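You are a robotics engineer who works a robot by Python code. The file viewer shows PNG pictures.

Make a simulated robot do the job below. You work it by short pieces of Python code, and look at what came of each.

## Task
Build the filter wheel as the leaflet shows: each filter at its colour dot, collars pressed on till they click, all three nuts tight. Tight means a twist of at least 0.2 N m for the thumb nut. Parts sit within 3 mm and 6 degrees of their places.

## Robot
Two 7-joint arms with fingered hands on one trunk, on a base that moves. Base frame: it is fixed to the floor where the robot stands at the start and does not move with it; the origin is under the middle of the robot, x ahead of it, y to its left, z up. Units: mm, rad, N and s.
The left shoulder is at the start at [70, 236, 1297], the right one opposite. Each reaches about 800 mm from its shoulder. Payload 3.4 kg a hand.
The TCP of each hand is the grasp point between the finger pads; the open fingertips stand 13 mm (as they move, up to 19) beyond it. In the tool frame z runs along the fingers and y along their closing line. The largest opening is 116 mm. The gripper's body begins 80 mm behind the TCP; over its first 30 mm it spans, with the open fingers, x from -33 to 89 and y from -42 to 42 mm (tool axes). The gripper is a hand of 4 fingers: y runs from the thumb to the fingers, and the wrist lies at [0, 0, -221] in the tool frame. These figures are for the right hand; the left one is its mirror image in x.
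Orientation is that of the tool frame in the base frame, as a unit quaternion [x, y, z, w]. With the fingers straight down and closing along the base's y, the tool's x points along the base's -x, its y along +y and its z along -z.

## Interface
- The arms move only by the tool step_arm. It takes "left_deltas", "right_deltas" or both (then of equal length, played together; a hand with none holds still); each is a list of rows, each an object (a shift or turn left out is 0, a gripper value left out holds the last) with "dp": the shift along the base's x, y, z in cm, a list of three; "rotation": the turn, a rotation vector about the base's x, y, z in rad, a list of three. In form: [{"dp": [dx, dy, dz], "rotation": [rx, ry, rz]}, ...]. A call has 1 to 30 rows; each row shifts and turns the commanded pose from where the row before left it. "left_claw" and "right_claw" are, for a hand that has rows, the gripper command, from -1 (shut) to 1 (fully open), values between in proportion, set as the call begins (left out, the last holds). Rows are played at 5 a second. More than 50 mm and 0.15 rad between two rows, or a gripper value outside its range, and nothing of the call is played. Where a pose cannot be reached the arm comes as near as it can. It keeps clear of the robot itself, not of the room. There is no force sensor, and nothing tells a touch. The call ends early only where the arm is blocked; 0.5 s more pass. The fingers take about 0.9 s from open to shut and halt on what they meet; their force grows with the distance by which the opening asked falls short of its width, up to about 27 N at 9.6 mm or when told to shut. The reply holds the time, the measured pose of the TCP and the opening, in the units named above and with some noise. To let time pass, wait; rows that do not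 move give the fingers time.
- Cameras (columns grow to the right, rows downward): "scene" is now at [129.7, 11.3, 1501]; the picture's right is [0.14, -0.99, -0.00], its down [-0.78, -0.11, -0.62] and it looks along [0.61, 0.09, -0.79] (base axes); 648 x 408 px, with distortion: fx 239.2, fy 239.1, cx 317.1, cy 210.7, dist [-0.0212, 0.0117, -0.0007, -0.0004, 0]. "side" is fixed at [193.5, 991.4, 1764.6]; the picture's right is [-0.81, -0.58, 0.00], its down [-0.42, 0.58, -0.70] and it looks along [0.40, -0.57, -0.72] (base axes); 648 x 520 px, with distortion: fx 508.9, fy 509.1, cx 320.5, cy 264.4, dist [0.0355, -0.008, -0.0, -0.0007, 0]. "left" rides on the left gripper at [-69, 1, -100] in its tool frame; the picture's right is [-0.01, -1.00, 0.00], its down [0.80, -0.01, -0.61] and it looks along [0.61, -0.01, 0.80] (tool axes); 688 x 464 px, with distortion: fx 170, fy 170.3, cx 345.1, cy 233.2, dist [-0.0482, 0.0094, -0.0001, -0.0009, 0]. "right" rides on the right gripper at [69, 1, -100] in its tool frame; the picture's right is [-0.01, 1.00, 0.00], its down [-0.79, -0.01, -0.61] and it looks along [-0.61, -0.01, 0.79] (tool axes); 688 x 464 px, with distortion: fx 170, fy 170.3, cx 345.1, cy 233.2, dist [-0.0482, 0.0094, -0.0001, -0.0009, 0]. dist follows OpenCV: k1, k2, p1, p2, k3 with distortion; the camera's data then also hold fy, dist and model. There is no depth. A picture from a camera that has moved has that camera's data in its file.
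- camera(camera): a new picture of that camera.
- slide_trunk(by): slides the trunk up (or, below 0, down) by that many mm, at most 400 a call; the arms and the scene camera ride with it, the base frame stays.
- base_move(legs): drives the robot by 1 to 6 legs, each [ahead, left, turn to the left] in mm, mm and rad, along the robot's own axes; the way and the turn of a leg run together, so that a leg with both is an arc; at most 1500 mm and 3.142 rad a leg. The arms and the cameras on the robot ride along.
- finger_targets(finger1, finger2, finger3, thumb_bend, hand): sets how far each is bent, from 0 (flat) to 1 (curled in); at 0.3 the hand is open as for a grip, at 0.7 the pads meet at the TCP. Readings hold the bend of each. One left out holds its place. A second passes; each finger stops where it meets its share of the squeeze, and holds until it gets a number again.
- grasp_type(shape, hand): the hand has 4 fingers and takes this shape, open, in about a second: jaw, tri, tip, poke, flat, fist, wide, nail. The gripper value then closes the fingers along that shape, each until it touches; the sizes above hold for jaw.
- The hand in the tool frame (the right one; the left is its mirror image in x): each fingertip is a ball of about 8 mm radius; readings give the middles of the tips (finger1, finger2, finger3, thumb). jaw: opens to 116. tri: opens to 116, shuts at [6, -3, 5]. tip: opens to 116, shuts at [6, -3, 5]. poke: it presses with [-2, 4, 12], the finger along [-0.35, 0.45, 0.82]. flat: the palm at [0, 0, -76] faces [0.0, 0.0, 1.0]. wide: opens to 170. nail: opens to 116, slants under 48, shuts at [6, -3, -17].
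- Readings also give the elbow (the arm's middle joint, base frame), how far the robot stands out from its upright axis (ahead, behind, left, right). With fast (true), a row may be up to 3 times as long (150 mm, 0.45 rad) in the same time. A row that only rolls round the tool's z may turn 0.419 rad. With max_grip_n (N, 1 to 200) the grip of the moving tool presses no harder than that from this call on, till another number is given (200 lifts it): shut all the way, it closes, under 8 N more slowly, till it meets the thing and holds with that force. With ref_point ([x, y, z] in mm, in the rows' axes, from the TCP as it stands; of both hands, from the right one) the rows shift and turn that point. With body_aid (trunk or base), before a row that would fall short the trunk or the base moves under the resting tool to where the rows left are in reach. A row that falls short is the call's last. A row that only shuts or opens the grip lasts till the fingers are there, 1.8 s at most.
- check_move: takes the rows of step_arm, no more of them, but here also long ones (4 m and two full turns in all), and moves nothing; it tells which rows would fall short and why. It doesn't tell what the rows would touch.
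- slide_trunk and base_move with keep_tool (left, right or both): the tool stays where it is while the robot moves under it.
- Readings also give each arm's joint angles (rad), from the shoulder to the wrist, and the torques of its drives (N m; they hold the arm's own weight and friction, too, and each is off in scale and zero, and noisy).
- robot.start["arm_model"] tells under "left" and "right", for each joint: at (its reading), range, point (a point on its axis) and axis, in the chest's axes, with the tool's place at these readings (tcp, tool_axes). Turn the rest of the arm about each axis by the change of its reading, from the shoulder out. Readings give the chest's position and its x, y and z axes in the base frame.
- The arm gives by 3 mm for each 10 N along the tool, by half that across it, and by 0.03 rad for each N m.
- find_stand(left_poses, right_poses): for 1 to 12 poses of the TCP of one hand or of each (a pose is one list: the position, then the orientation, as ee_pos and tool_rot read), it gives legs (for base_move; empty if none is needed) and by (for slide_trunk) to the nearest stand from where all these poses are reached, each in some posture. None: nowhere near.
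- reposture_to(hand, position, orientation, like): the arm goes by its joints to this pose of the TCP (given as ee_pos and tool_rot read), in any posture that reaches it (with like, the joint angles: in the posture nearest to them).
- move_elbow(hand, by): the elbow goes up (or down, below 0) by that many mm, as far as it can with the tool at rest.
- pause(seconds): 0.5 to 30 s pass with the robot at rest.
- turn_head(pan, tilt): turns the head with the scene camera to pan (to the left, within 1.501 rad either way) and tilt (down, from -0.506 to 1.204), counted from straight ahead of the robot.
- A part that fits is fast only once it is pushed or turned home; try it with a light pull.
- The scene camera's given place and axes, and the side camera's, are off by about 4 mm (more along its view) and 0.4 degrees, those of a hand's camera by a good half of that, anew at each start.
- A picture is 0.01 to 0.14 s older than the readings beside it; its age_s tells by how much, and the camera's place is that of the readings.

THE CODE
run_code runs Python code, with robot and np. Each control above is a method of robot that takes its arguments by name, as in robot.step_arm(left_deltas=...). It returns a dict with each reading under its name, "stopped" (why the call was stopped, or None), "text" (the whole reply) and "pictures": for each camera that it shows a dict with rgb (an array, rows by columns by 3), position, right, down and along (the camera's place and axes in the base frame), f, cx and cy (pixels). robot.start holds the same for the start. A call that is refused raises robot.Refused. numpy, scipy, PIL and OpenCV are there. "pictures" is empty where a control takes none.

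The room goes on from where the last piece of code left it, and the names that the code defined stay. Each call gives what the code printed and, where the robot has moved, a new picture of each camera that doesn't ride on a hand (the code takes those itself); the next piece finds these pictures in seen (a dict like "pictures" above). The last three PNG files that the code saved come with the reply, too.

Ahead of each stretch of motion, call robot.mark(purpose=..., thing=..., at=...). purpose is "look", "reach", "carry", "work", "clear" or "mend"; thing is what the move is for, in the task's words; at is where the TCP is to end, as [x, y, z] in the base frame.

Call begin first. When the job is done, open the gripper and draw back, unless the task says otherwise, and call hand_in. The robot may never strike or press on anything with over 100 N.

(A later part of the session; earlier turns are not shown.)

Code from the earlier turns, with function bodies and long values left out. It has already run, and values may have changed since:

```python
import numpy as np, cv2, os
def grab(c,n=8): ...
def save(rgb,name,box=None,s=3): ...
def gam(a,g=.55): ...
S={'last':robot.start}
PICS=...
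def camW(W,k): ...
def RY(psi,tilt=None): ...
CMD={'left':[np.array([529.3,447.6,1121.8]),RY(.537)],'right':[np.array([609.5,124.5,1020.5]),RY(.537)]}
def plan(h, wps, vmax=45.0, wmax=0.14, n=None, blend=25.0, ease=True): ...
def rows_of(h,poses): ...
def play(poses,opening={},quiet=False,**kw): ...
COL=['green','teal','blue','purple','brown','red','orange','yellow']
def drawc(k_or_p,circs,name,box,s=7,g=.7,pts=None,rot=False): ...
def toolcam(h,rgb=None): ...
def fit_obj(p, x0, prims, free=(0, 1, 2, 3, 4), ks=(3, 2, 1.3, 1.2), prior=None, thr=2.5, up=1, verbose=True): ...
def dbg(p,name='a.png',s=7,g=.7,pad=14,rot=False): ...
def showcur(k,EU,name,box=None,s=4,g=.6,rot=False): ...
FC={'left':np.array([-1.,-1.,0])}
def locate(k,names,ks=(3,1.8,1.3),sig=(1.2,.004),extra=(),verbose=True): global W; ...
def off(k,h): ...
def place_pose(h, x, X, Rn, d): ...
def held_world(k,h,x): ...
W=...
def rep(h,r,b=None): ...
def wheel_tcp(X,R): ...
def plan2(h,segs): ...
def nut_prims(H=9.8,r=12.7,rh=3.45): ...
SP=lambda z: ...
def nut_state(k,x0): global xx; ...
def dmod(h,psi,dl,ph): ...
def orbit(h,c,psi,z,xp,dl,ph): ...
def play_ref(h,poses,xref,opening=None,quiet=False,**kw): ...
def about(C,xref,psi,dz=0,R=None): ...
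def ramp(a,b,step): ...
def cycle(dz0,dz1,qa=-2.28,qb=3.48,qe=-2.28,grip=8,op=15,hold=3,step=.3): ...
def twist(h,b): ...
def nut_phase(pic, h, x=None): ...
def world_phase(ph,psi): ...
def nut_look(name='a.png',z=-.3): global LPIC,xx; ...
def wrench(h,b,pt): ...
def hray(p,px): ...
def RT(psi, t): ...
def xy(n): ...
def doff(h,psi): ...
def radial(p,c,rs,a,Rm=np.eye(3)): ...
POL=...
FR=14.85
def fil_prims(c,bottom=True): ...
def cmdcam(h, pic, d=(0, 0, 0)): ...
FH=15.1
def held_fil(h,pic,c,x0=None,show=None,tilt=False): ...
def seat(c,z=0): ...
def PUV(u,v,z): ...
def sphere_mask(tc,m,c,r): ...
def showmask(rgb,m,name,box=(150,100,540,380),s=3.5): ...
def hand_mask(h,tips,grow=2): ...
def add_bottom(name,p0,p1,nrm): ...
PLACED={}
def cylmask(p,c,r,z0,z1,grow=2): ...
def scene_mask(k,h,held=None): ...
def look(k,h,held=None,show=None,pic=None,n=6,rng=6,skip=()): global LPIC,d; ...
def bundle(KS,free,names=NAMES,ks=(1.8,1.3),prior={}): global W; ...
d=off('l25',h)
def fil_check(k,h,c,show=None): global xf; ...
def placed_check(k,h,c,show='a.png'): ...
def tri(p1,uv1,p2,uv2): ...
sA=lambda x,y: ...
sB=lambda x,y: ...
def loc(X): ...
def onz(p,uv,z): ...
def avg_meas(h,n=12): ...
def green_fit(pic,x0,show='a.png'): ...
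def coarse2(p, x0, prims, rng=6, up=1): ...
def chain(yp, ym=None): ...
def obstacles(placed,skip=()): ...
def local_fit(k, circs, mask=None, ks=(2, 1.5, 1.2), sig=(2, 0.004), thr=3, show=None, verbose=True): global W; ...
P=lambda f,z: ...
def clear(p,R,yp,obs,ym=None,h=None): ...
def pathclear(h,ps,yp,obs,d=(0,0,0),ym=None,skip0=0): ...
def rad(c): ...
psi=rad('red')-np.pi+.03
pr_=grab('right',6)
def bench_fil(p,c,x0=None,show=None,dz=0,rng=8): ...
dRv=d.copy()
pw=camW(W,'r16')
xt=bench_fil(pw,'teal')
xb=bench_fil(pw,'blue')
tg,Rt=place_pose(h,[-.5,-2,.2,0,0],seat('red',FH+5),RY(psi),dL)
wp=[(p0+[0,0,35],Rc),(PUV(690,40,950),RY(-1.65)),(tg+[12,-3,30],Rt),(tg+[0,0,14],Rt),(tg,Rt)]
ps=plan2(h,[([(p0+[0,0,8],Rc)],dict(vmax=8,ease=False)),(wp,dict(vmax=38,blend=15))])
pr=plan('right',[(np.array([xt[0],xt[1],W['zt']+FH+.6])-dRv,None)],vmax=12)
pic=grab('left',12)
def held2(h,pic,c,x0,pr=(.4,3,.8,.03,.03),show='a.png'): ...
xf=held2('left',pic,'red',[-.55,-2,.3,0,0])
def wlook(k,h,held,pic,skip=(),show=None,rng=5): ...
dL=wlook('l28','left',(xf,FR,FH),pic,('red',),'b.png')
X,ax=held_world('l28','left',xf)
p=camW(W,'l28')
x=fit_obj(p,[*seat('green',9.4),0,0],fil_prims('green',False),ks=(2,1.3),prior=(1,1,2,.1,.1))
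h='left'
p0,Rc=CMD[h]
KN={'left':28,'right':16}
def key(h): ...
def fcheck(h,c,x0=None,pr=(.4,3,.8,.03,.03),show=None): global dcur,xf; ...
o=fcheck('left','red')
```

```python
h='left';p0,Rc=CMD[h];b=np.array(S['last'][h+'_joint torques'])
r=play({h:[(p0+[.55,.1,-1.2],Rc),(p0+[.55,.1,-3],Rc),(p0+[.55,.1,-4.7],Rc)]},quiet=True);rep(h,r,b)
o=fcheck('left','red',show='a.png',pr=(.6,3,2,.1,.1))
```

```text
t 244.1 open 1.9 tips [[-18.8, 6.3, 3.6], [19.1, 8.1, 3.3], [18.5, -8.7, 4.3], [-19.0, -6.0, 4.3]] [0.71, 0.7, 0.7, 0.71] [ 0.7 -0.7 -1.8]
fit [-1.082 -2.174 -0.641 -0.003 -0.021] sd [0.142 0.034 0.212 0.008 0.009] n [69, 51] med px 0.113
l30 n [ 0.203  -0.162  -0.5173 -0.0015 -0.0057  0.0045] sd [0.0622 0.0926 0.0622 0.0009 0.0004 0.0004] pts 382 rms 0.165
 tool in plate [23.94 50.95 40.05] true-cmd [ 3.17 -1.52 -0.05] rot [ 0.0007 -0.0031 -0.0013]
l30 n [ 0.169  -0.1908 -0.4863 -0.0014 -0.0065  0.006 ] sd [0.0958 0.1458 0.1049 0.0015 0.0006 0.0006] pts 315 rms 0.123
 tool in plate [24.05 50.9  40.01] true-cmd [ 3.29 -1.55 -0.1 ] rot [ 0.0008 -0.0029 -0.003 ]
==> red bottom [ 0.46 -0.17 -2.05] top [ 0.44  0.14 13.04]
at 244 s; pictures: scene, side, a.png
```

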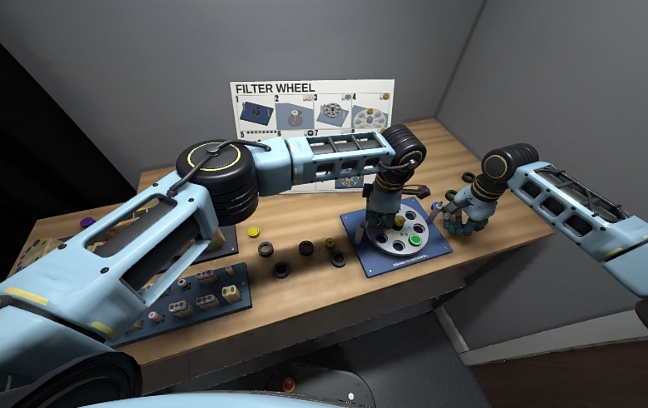

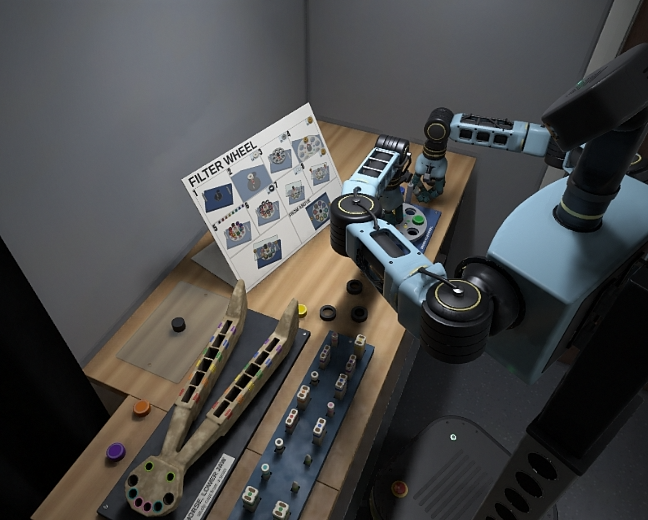

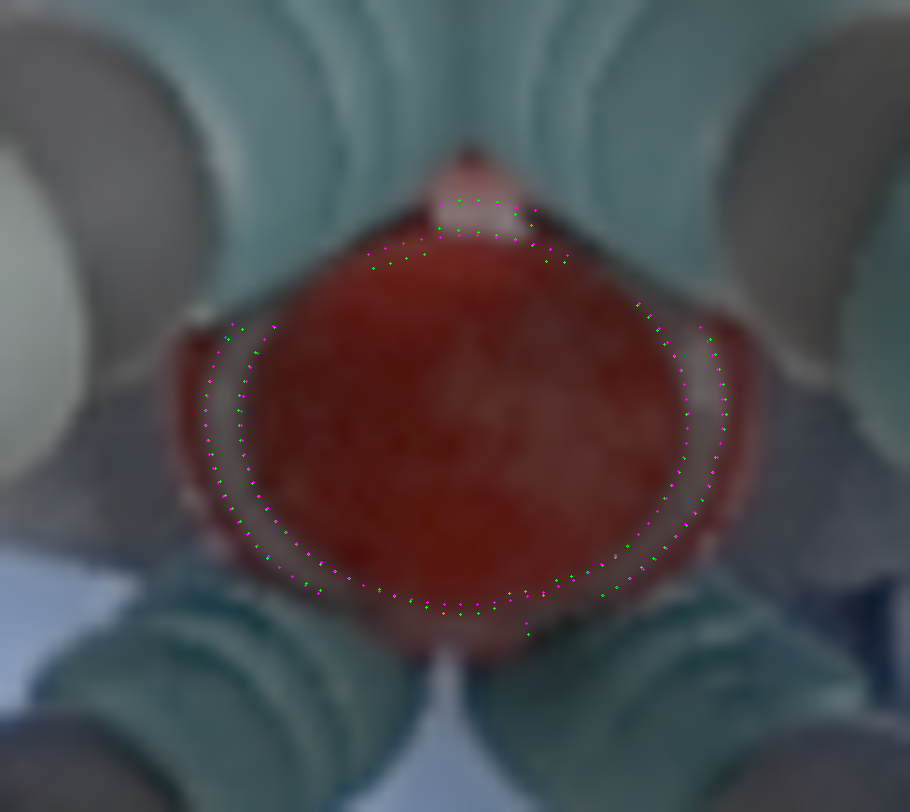

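```python
def release(h,c,op=15,rise=22,other=None):
    p0,Rc=CMD[h];robot.mark(purpose='clear',thing=c+' filter',at=(p0+[0,0,rise]).tolist())
    r=play({h:[(p0,Rc),(p0+[0,0,1],Rc),(p0+[0,0,8],Rc),(p0+[0,0,rise],Rc)]},{h:op},True);rep(h,r)
    PLACED[c]='filter';k=key(h);pic=grab(h,6);wlook(k,h,None,pic);p=camW(W,k)
    P_=fil_prims(c,False);x=fit_obj(p,coarse2(p,[*seat(c,9.4),0,0],P_,5),P_,ks=(1.5,1.2),prior=(1,1,2,.1,.1),thr=1.5)
    dv=x[:3]-p['position'];c2=(seat(c)-p['position'])[:2];s=(c2@dv[:2])/(dv[:2]@dv[:2])
    print('==>',c,'top',(x[:3]-seat(c)).round(2),'tilt',x[3:].round(3),'on axis',(p['position']+s*dv-seat(c)).round(2))
    drawc(k,[(seat(c,9.4),FR)],'a.png',(295,150,400,250),s=10,g=.6)
release('left','red')
```

```text
t 246.1 open 14.1 tips [[-18.9, 15.5, 5.3], [18.8, 15.8, 5.6], [18.7, -14.9, 5.3], [-19.0, -15.7, 5.4]] [0.65, 0.65, 0.65, 0.65] 
l31 n [-0.1908 -0.1714 -0.7872 -0.0016 -0.0031  0.0021] sd [0.0844 0.1135 0.0841 0.0009 0.0005 0.0004] pts 391 rms 0.166
 tool in plate [23.36 51.18 61.14] true-cmd [ 2.56 -1.41 -0.96] rot [ 0.0002 -0.0047 -0.0009]
l31 n [-0.2132 -0.1697 -0.7514 -0.0014 -0.0046  0.0043] sd [0.1496 0.1726 0.1296 0.0015 0.0008 0.0008] pts 304 rms 0.115
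 tool in plate [23.53 51.11 61.1 ] true-cmd [ 2.74 -1.44 -1.01] rot [-0.     -0.0045 -0.0036]
fit [625.032 112.325 899.081  -0.021  -0.018] sd [0.078 0.241 0.451 0.01  0.014] n [61, 59] med px 0.078
==> red top [0.02 0.37 8.73] tilt [-0.021 -0.018] on axis [-0.05  0.01  9.41]
at 246 s; pictures: scene, side, a.png
```

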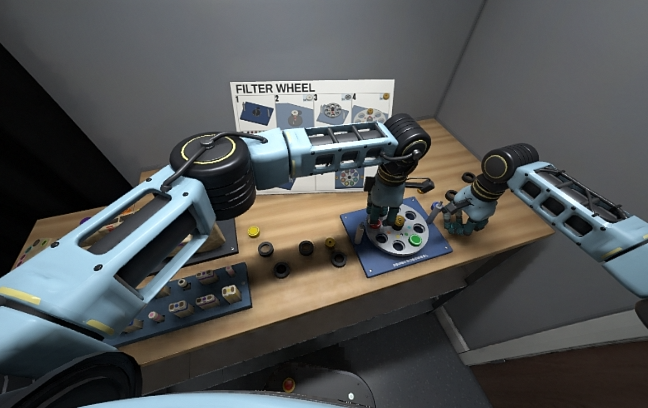

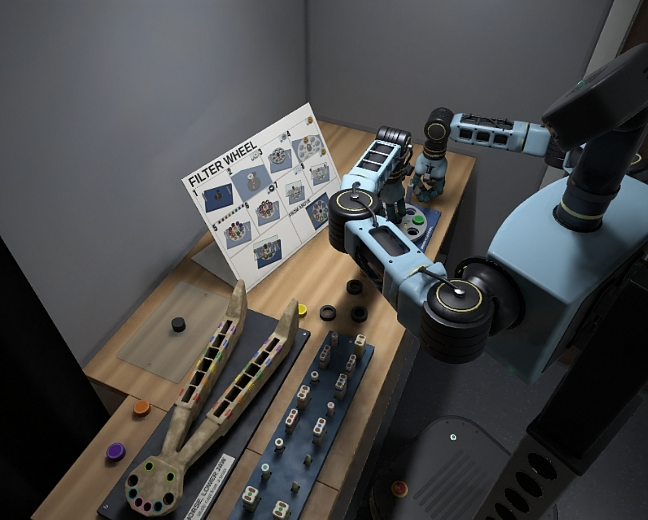

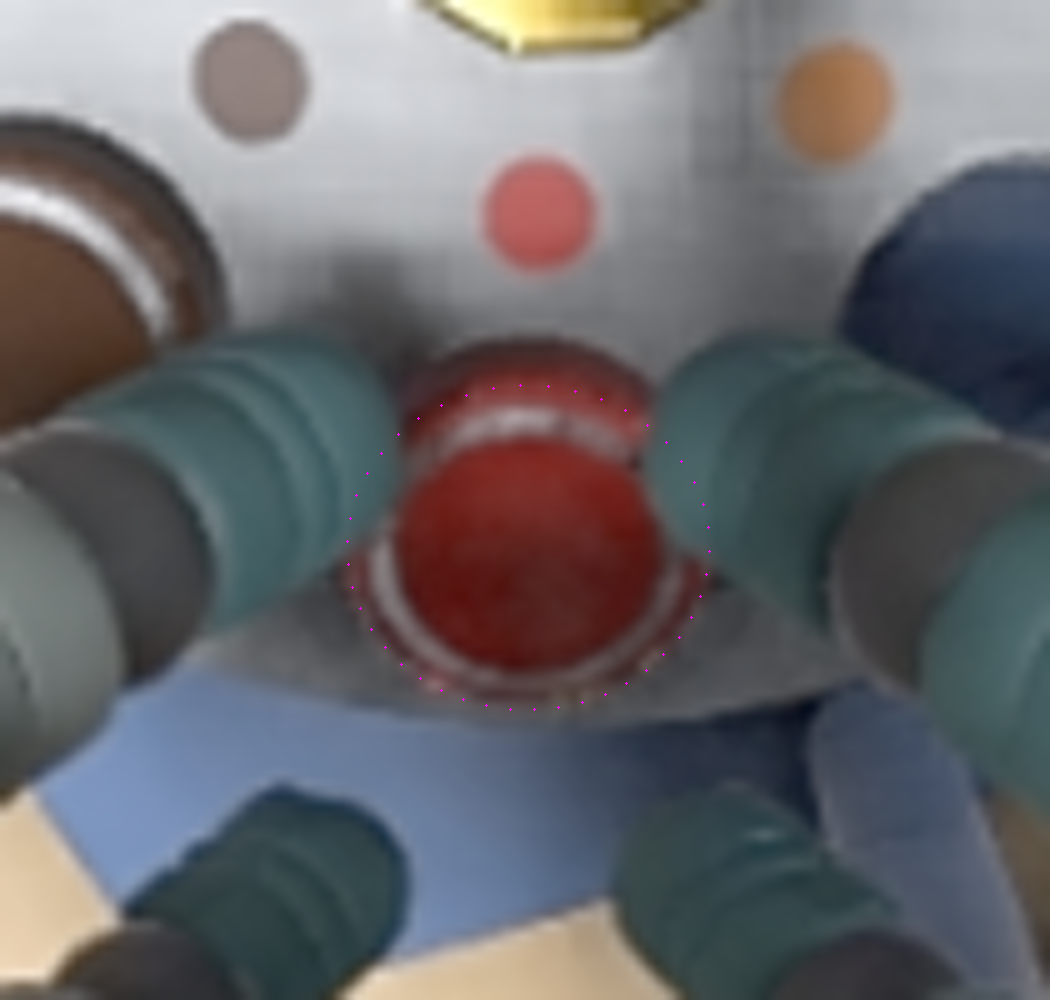

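```python
dL=dcur.copy();dL=np.array([2.6,-.5,-.7])
pr_=grab('right',10);xfr=held2('right',pr_,'teal',[*(FC['right']+[0,0,.3]),0,0],show='c.png')
p0,Rc=CMD['left'];Y=xy('yellow')+[0,0,FH+.6]-dL
wl=[(p0+[10,-2,25],Rc),(PUV(690,60,965),RY(-1.6)),(Y+[4,-20,75],RY(-1.38)),(Y+[0,0,50],RY(-1.38))]
psl=plan('left',wl,vmax=40,blend=15);print(pathclear('left',psl,22,obstacles(PLACED),dL))
p0,Rc=CMD['right'];psi=rad('teal')+.03;dR=np.array([1.3,0.,2.8])
tg,Rt=place_pose('right',[*xfr[:3],0,0],seat('teal',FH+5),RY(psi),dR)
wr=[(p0+[-6,0,50],Rc),(PUV(556,-180,958),RY(-1.5)),(tg+[-16,2,42],Rt),(tg+[0,0,14],Rt),(tg,Rt)]
psr=[CMD['right']]*2+plan2('right',[([(p0+[0,0,8],Rc)],dict(vmax=8,ease=False)),(wr,dict(vmax=32,blend=15))]);print(pathclear('right',psr,9,obstacles(PLACED),dR))
print(len(psl),len(psr),[round(float(np.linalg.norm(psl[min(i,len(psl)-1)][0]-psr[i][0]))) for i in range(len(psr))])
print(robot.check_move(right_deltas=rows_of('right',psr))['text'][:300])
```

```text
fit [-1.783  1.22  -1.342  0.003  0.117] sd [0.139 0.074 0.214 0.008 0.009] n [18, 50] med px 0.326
[(7.8, 'studL'), (8.6, 'studL'), (22.1, 'studL'), (30.5, 'studL'), (49.6, 'studL'), (76.6, 'studL'), (108.6, 'studL'), (139.9, 'studL'), (165.2, 'studL'), (187.1, 'studL'), (195.0, 'studL')]
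[(17.9, 'postR'), (17.9, 'postR'), (17.9, 'postR'), (17.4, 'postR'), (16.1, 'postR'), (12.4, 'studR'), (13.3, 'studR'), (20.6, 'studR'), (19.5, 'studR'), (16.0, 'studR'), (8.5, 'studR'), (5.5, 'postR')]
11 12 [237, 267, 301, 334, 363, 383, 401, 410, 416, 420, 427, 427]
every row is in reach
right fingertips at the last pose, as now bent (base frame): [[610.0, 20.0, 904.0], [599.0, -16.0, 904.0], [588.0, -14.0, 903.0], [596.0, 23.0, 904.0]]
at 246 s; pictures: scene, side, c.png
```

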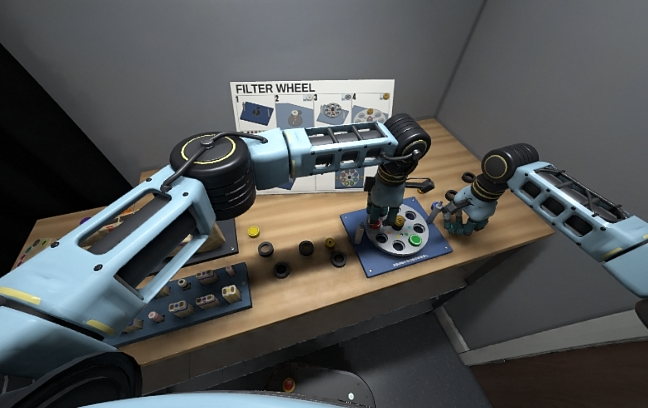

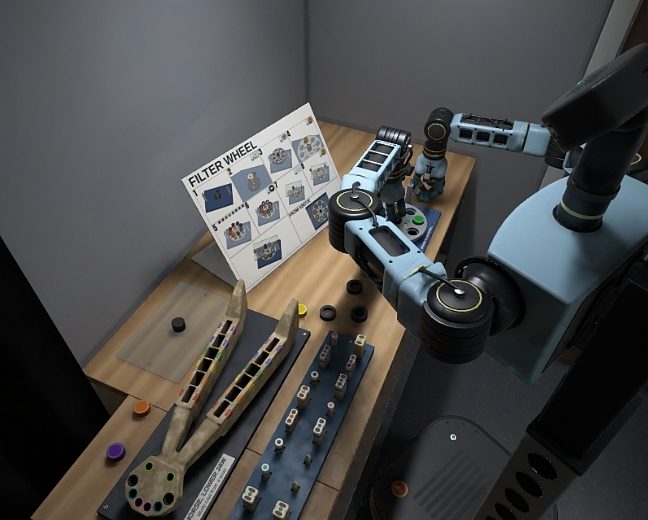

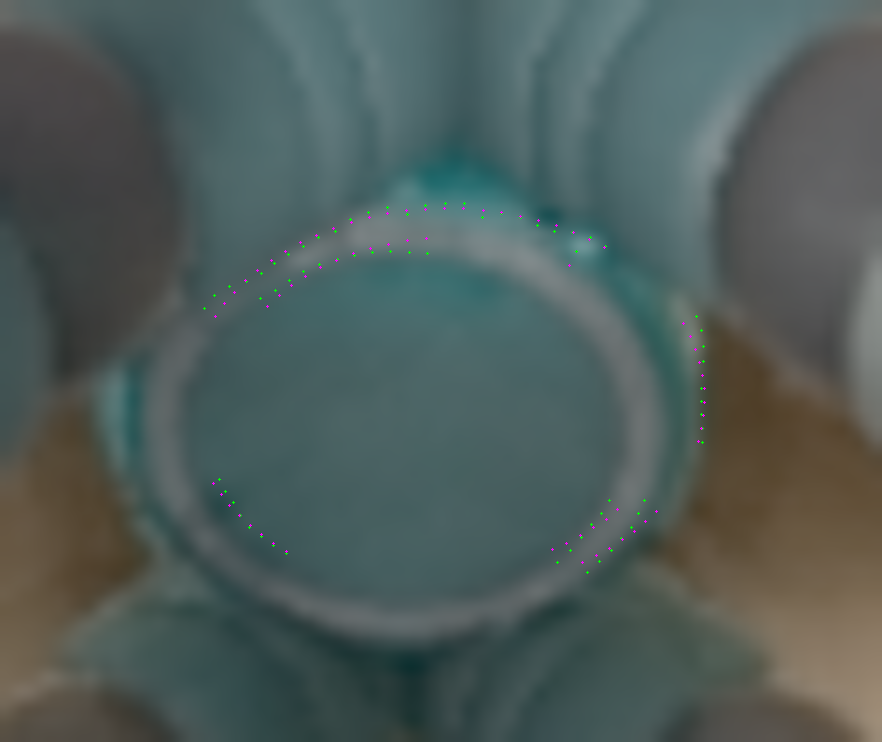

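```python
def held2(h,pic,c,x0,pr=(.4,3,.8,.03,.03),show='a.png',rng=3):
    tc=toolcam(h,pic['rgb']);P_=fil_prims(c,False);x1=coarse2(tc,x0,P_,rng,-1)
    x=fit_obj(tc,x1,P_,up=-1,ks=(1.5,1.3,1.1),prior=np.array(pr)/3,thr=1.5)
    if show: dbg(tc,show,s=14,g=.5)
    return x
xfr=held2('right',pr_,'teal',[*(FC['right']+[0,0,.3]),0,0],show='c.png',rng=5)
tg,Rt=place_pose('right',[*xfr[:3],0,0],seat('teal',FH+5),RY(psi+.02),dR)
wr=[(p0+[-6,0,50],Rc),(PUV(556,-180,958),RY(-1.5)),(tg+[-16,2,42],Rt),(tg+[0,0,14],Rt),(tg,Rt)]
psr=[CMD['right']]*2+plan2('right',[([(p0+[0,0,8],Rc)],dict(vmax=8,ease=False)),(wr,dict(vmax=32,blend=15))])
assert np.linalg.norm(xfr[:3]-FC['right'])<4
robot.mark(purpose='carry',thing='teal filter',at=tg.tolist())
r=play({'left':psl,'right':psr},{'left':28})
xf=xfr;o=fcheck('right','teal',show='a.png')
pl_=grab('left',6);save(gam(pl_['rgb'],.7),'b.png',s=2)
```

```text
fit [-2.98  -0.97  -1.899 -0.001  0.006] sd [0.165 0.026 0.227 0.005 0.006] n [79, 89] med px 0.089
left t 250.0 pos [646.5 426.1 916.2] err [-0.3 -0.8 -2.3] rerr [ 0.001  0.002 -0.001] yaw -1.381 open 25.8 
  q [1.499, 1.005, -1.658, 1.946, -1.663, 1.447, -1.758] tq [11.43, 0.06, 5.47, 0.35, 0.07, 0.0, -0.02] 
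  elbow [504.1, 698.1, 1178.0] tips [[-19.9, 21.7, 5.2], [18.4, 22.3, 4.1], [18.4, -22.2, 4.7], [-18.7, -22.9, 5.0]] [0.61, 0.6, 0.6, 0.61]
right t 250.0 pos [600.2   4.9 907.6] err [-0.9  1.4  1.3] rerr [-0.006 -0.002 -0.002] yaw -1.739 open 3.2 
  q [1.121, 0.737, -1.176, 1.653, 1.239, -1.672, 0.756] tq [10.82, 1.5, 6.23, 1.35, 0.06, 0.06, -0.14] 
  elbow [330.8, -140.3, 1109.3] tips [[19.0, 7.9, 2.5], [-18.8, 3.2, 2.7], [-18.5, -8.1, 4.6], [19.2, -5.7, 3.4]] [0.7, 0.72, 0.71, 0.75]
fit [-2.777 -1.062 -2.088 -0.011  0.003] sd [0.156 0.031 0.204 0.008 0.006] n [79, 73] med px 0.098
r17 n [ 0.1268  0.5781  0.2923  0.0003 -0.0025  0.0028] sd [0.0671 0.1099 0.0746 0.001  0.0004 0.0004] pts 372 rms 0.176
 tool in plate [-20.77 -50.42  45.46] true-cmd [1.36 0.28 1.96] rot [-0.0059 -0.0022 -0.0059]
r17 n [ 0.0554  0.504   0.2764 -0.0004 -0.0035  0.0051] sd [0.1055 0.1448 0.0992 0.0014 0.0007 0.0006] pts 303 rms 0.112
 tool in plate [-20.93 -50.34  45.47] true-cmd [1.19 0.32 1.97] rot [-0.0066 -0.0027 -0.0083]
==> teal bottom [0.03 0.47 4.36] top [-0.18  0.56 19.46]
at 250 s; pictures: scene, side, c.png, a.png, b.png
```

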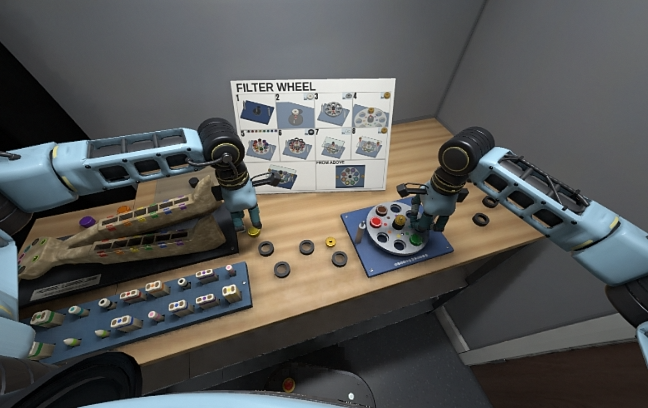

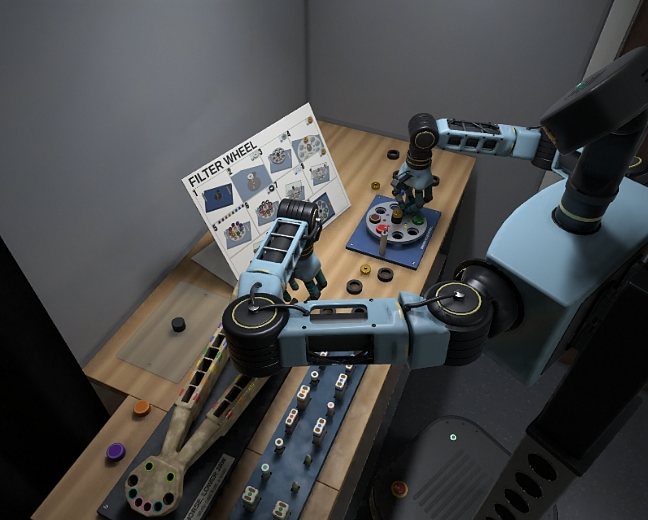

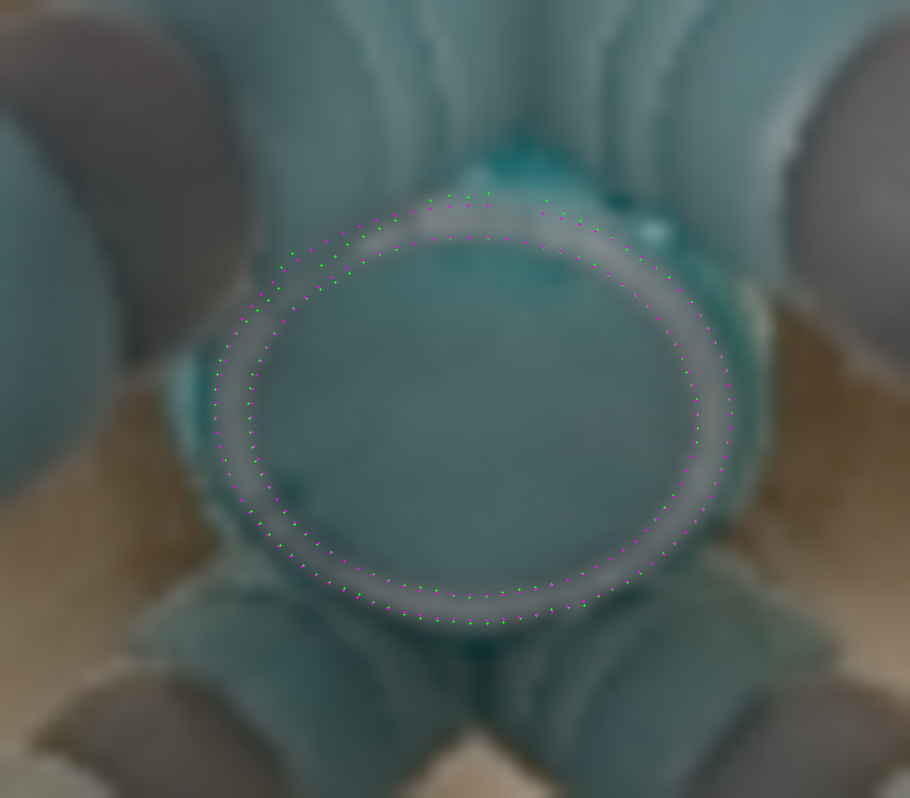

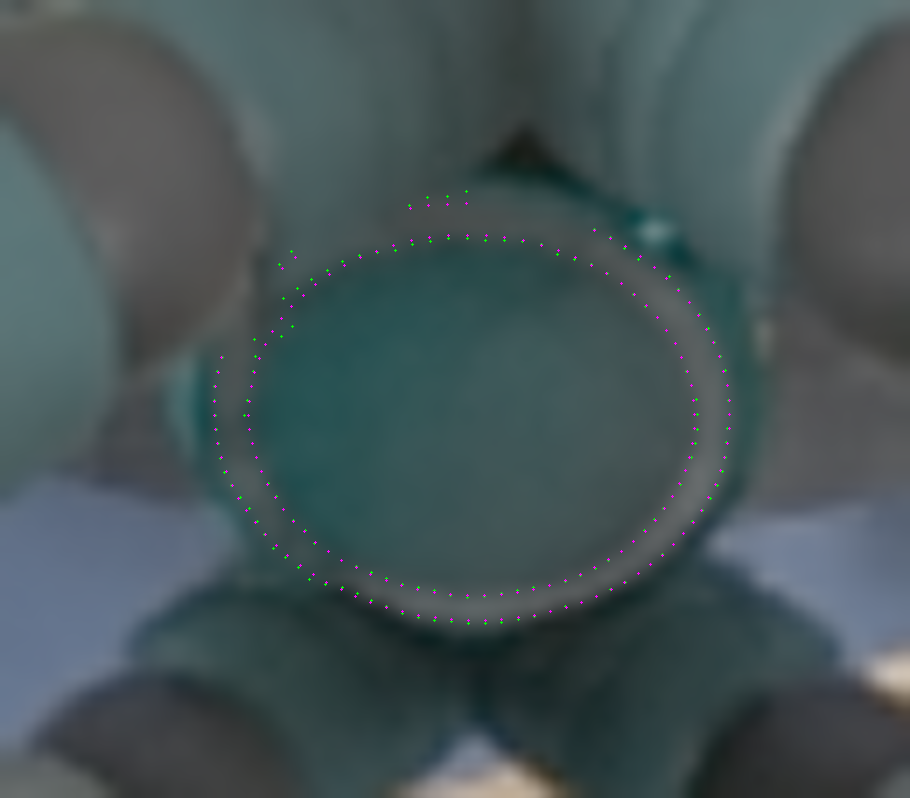

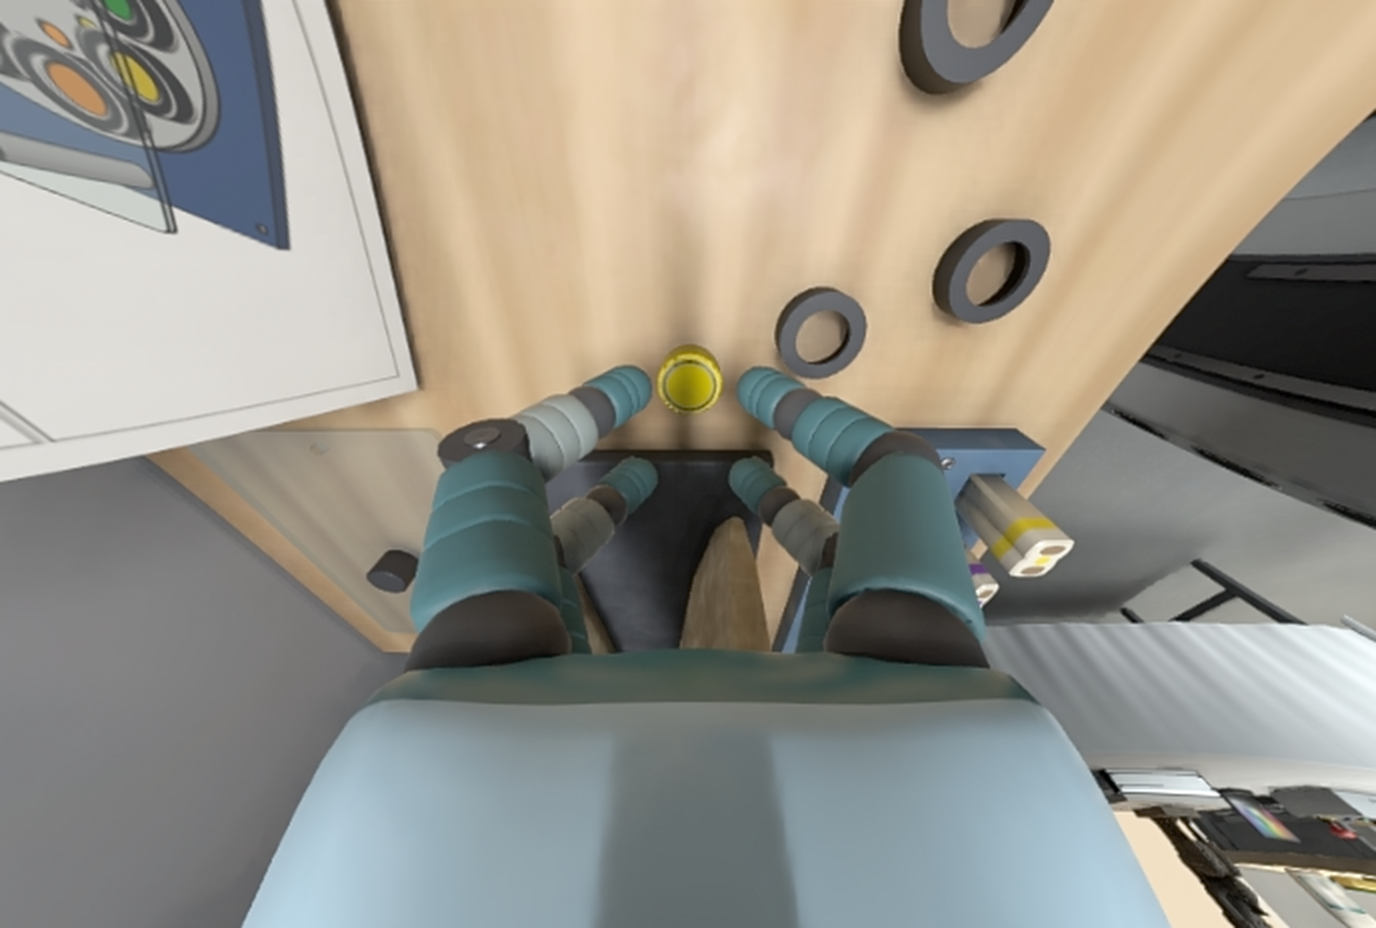

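```python
def seated_bias(k,cs):
    p=camW(W,k)
    for c in cs:
        P_=fil_prims(c,False);x=fit_obj(p,[*seat(c,9.4),0,0],P_,ks=(1.5,1.2),free=(0,1,2),thr=1.5,verbose=False)
        D=np.linalg.norm(x[:3]-p['position']);D0=np.linalg.norm(seat(c,9.4)-p['position']);dv=(x[:3]-p['position'])*D0/D+p['position']
        print(k,c,(x[:3]-seat(c)).round(2),'D',round(D0),'ratio',round(D/D0,4),'rescaled',(dv-seat(c)).round(2),len(S['dbg'][0]))
seated_bias('r17',['brown','red']);seated_bias('l31',['green','red','brown'])
save(gam(PICS['r17'][1]['rgb'],.7),'a.png',s=2)
p=cmdcam('left',pl_);xy_=bench_fil(p,'yellow',show='b.png',dz=-1.);print(xy_[:3]-CMD['left'][0])
```

```text
r17 brown [0.93 0.14 8.86] D 117 ratio 1.0075 rescaled [0.59 0.03 9.65] 149
r17 red [ 0.05 -0.    9.37] D 114 ratio 1.0002 rescaled [ 0.05 -0.01  9.4 ] 46
l31 green [-1.11 -0.1   8.7 ] D 135 ratio 1.0078 rescaled [-0.72  0.05  9.67] 140
l31 red [0.15 0.69 8.05] D 141 ratio 1.0108 rescaled [ 0.03 -0.01  9.4 ] 119
l31 brown [1.06 0.41 8.4 ] D 139 ratio 1.0098 rescaled [0.6  0.   9.63] 102
fit [647.973 425.741 868.216   0.      0.   ] sd [0.089 0.061] n [51, 55, 12] med px 0.429
[  1.13441665  -1.15051113 -50.3       ]
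at 250 s; pictures: a.png, b.png
```

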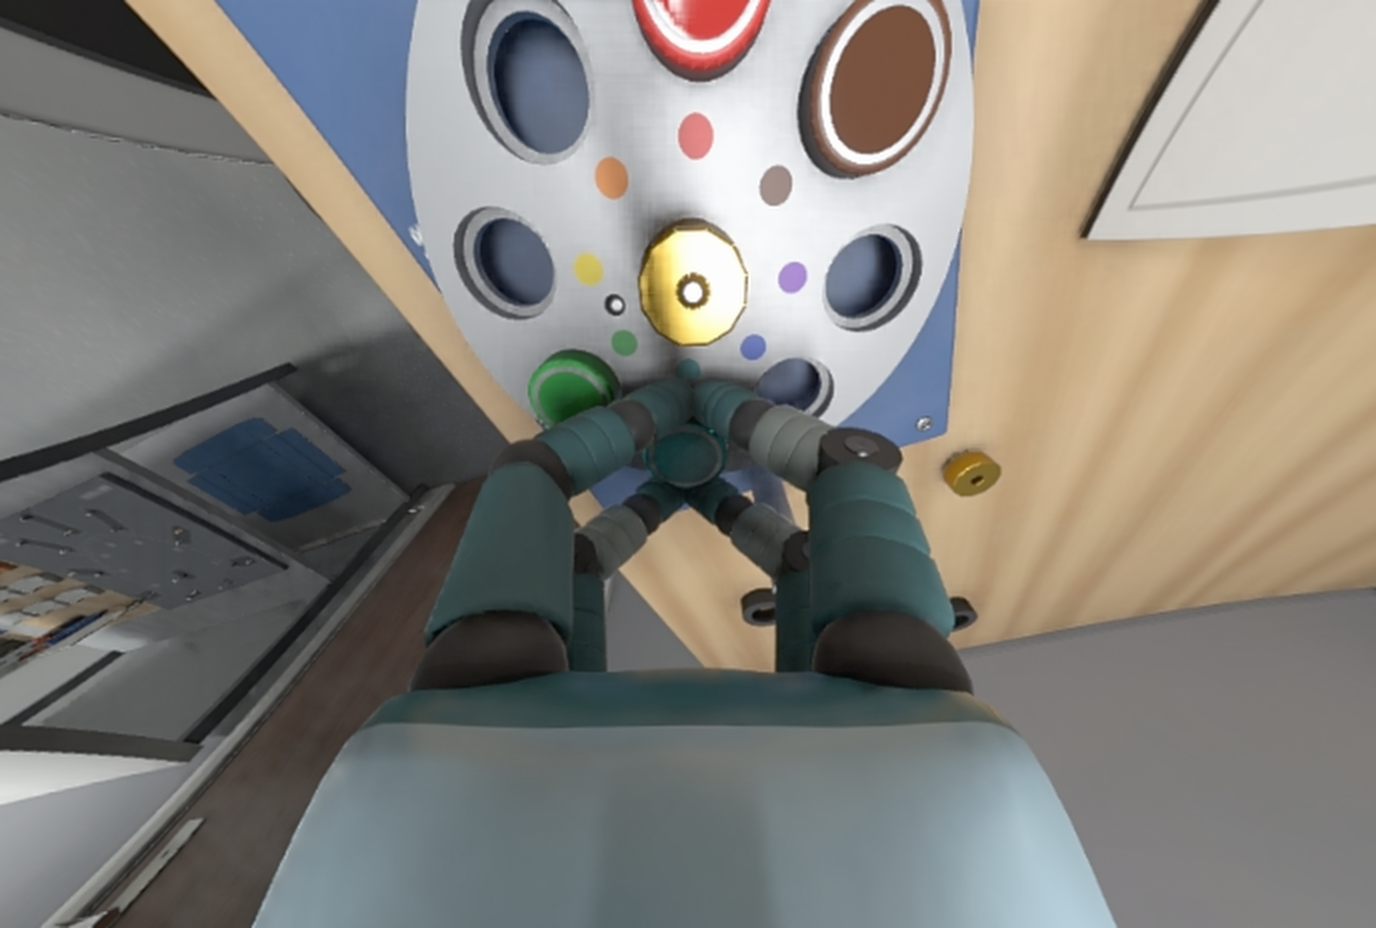

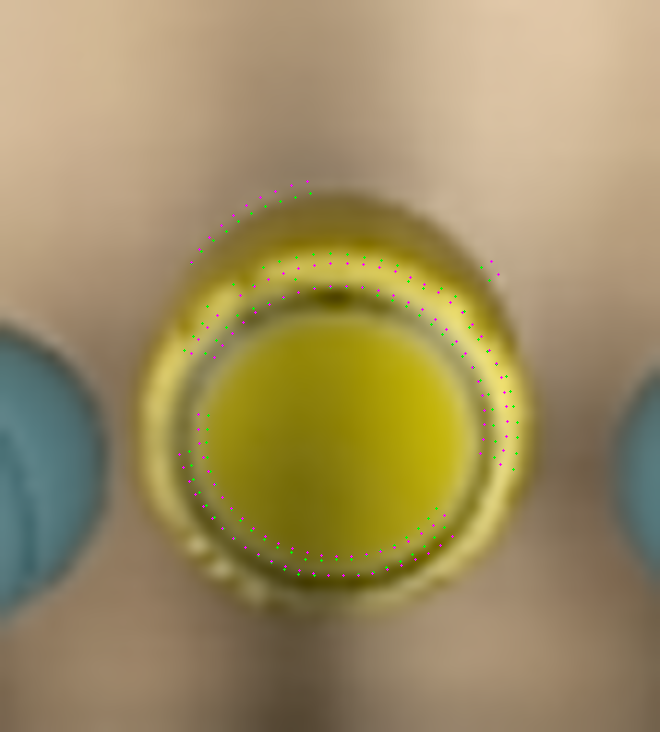

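```python
POL['yellow']=(-.6,-.6,1)
xy_=bench_fil(p,'yellow',show='b.png',dz=-1.);print(xy_[:3]-CMD['left'][0])
assert np.linalg.norm(xy_[:2]-[648.2,427.6])<1.5
p0,Rc=CMD['right'];c_=np.array([-.12,-.8,0])
psl=plan('left',[(np.array([xy_[0],xy_[1],W['zt']+FH+1.5]),None)],vmax=12)
r=play({'right':[(p0+c_+[0,0,-1],Rc),(p0+c_+[0,0,-2.4],Rc),(p0+c_+[0,0,-3],Rc)],'left':psl})
o=fcheck('right','teal')
```

```text
fit [648.305 427.398 868.216   0.      0.   ] sd [0.045 0.045] n [57, 65, 24] med px 0.202
[  1.46581835   0.50624779 -50.3       ]
right t 251.7 pos [600.8   3.8 903.1] err [-0.2  1.1 -0.2] rerr [-0.006 -0.002 -0.002] yaw -1.739 open 3.2 
  q [1.115, 0.738, -1.178, 1.649, 1.236, -1.667, 0.752] tq [10.74, 1.23, 6.27, 1.25, 0.06, 0.09, -0.17] 
  elbow [331.5, -136.7, 1106.8] tips [[19.0, 7.9, 2.5], [-18.8, 3.2, 2.7], [-18.5, -8.1, 4.6], [19.2, -5.7, 3.4]] [0.7, 0.72, 0.71, 0.75]
left t 251.7 pos [646.6 426.4 867.3] err [-1.7 -1.  -1.4] rerr [ 0.001  0.002 -0.001] yaw -1.381 open 25.8 
  q [1.408, 0.974, -1.702, 1.89, -1.747, 1.347, -1.763] tq [10.9, 0.07, 5.18, 0.54, -0.05, -0.14, 0.06] 
  elbow [508.6, 689.0, 1161.5] tips [[-19.9, 21.7, 5.2], [18.4, 22.3, 4.1], [18.4, -22.2, 4.7], [-18.7, -22.9, 5.0]] [0.61, 0.6, 0.6, 0.61]
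fit [-2.713 -1.061 -2.183 -0.015  0.005] sd [0.106 0.028 0.145 0.006 0.005] n [79, 73] med px 0.094
r18 n [-0.5445  1.1309 -0.5285  0.0025 -0.0011  0.0055] sd [0.0639 0.1    0.0665 0.001  0.0004 0.0004] pts 372 rms 0.173
 tool in plate [-20.96 -51.39  42.45] true-cmd [1.48 0.09 1.95] rot [-0.0046 -0.0027 -0.006 ]
r18 n [-0.6038  1.0416 -0.5385  0.0018 -0.002   0.0075] sd [0.0981 0.1359 0.094  0.0014 0.0006 0.0006] pts 304 rms 0.113
 tool in plate [-21.11 -51.32  42.46] true-cmd [1.32 0.12 1.95] rot [-0.0054 -0.0031 -0.0082]
==> teal bottom [ 0.13 -0.42  1.44] top [-0.15 -0.37 16.53]
at 252 s; pictures: scene, side, b.png
```

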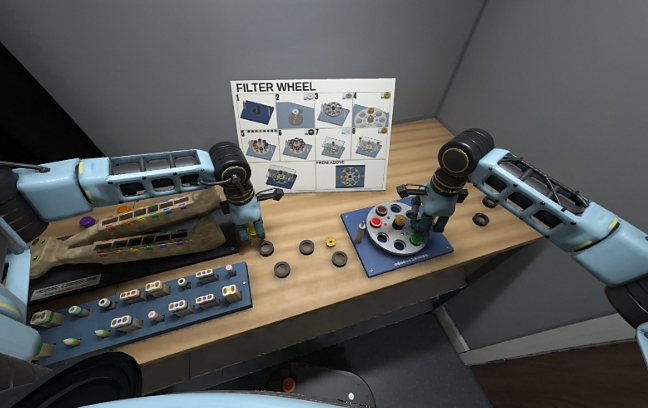

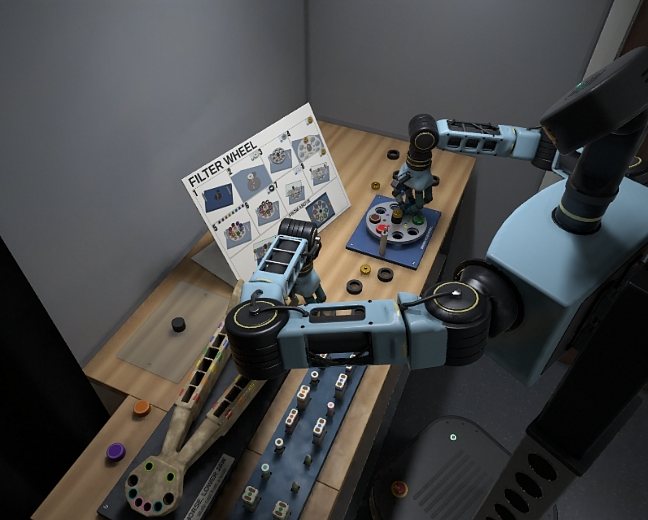

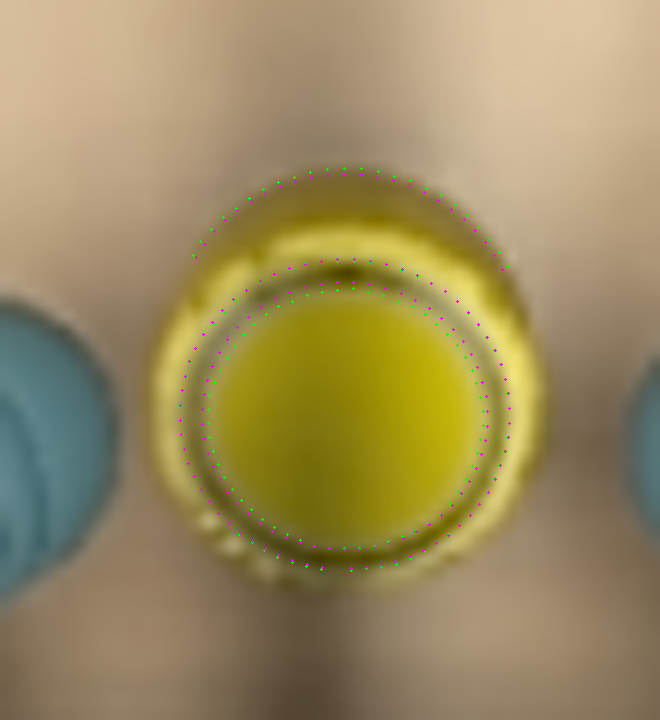

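```python
h='right';p0,Rc=CMD[h];b=np.array(S['last'][h+'_joint torques'])
r=play({h:[(p0+[-.1,0,-1.2],Rc),(p0+[-.1,0,-2.8],Rc),(p0+[-.1,0,-4.2],Rc)],'left':[CMD['left']]*6},{'left':0},quiet=True,max_grip_n=5);rep(h,r,b);rep('left',r)
o=fcheck('right','teal',show='a.png',pr=(.6,3,2,.1,.1))
```

```text
t 253.2 open 3.5 tips [[19.0, 7.9, 2.5], [-18.8, 3.2, 2.7], [-18.5, -8.1, 4.6], [19.2, -5.7, 3.4]] [0.7, 0.72, 0.71, 0.75] [-0.5 -0.8 -3.3]
t 253.2 open 2.1 tips [[-19.2, 7.5, 4.3], [19.8, 8.6, 3.1], [19.5, -8.6, 4.0], [-18.9, -5.8, 2.9]] [0.7, 0.7, 0.7, 0.72] 
fit [-2.694 -0.886 -2.464  0.006  0.011] sd [0.13  0.029 0.177 0.007 0.006] n [79, 71] med px 0.079
r19 n [ 0.3942  1.4036 -1.4342  0.0027 -0.0047  0.0046] sd [0.063  0.1002 0.0664 0.001  0.0004 0.0004] pts 367 rms 0.184
 tool in plate [-20.94 -51.43  39.72] true-cmd [1.62 0.06 3.41] rot [-0.007  -0.0018 -0.0082]
r19 n [ 0.3493  1.3693 -1.4104  0.0025 -0.0058  0.0066] sd [0.0916 0.1296 0.0902 0.0013 0.0006 0.0006] pts 303 rms 0.114
 tool in plate [-21.09 -51.37  39.69] true-cmd [1.45 0.08 3.38] rot [-0.0072 -0.0021 -0.0105]
==> teal bottom [ 0.03 -0.35 -1.05] top [ 0.05 -0.42 14.05]
at 253 s; pictures: scene, side, a.png
```

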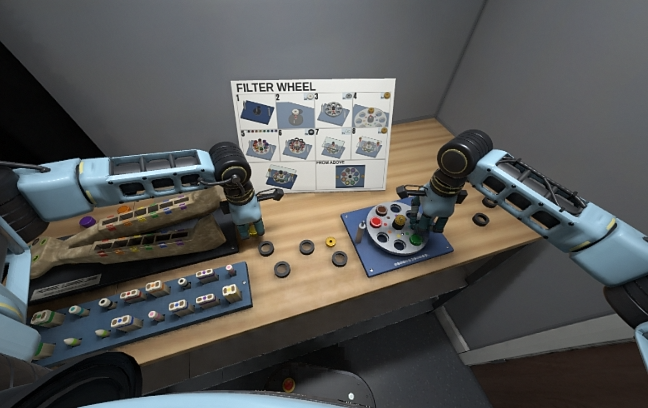

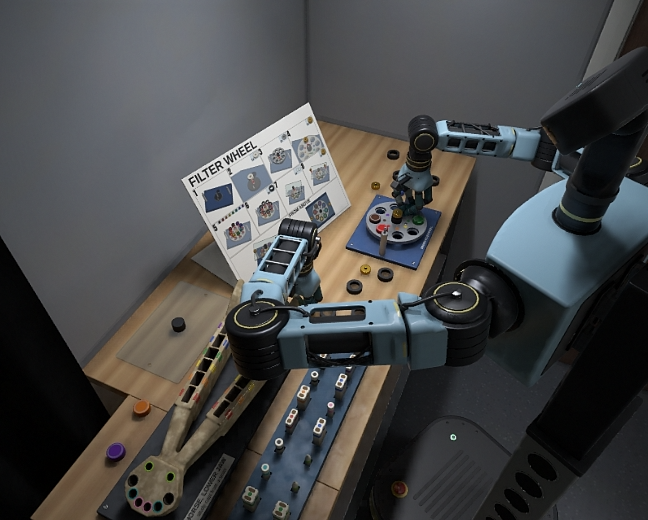

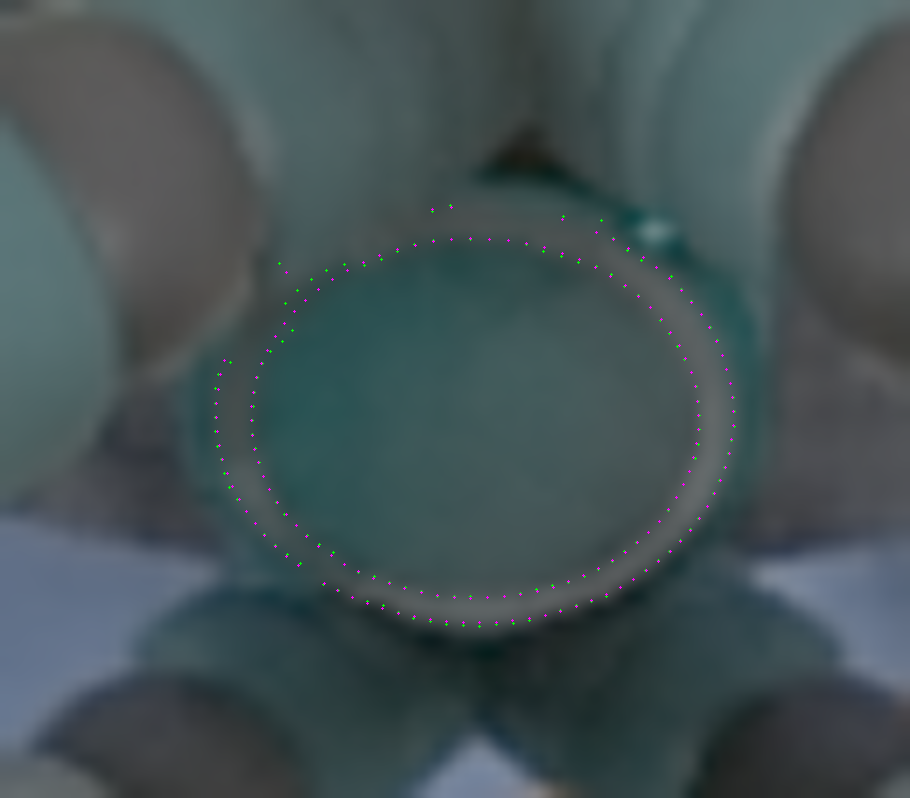

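```python
release('right','teal')
```

```text
t 255.3 open 12.4 tips [[19.2, 12.1, 3.7], [-19.1, 9.8, 3.6], [-18.8, -11.4, 3.0], [16.8, -12.1, 3.0]] [0.68, 0.69, 0.68, 0.66] 
r20 n [ 0.1352  0.123   0.3519  0.0032 -0.0032  0.0033] sd [0.0816 0.1169 0.0869 0.001  0.0005 0.0004] pts 393 rms 0.178
 tool in plate [-20.63 -52.04  60.55] true-cmd [ 2.04 -0.48  2.25] rot [-0.0046 -0.0021 -0.006 ]
r20 n [ 0.0473  0.0824  0.3576  0.0028 -0.0046  0.0062] sd [0.1422 0.1711 0.1261 0.0015 0.0008 0.0007] pts 304 rms 0.108
 tool in plate [-20.86 -51.95  60.55] true-cmd [ 1.79 -0.44  2.24] rot [-0.0051 -0.0027 -0.0092]
fit [600.643   4.202 895.061  -0.152   0.061] sd [0.102 0.472 0.902 0.029 0.048] n [28, 29] med px 0.216
==> teal top [0.08 1.6  4.71] tilt [-0.152  0.061] on axis [-0.26  0.06  1.82]
at 255 s; pictures: scene, side, a.png
```

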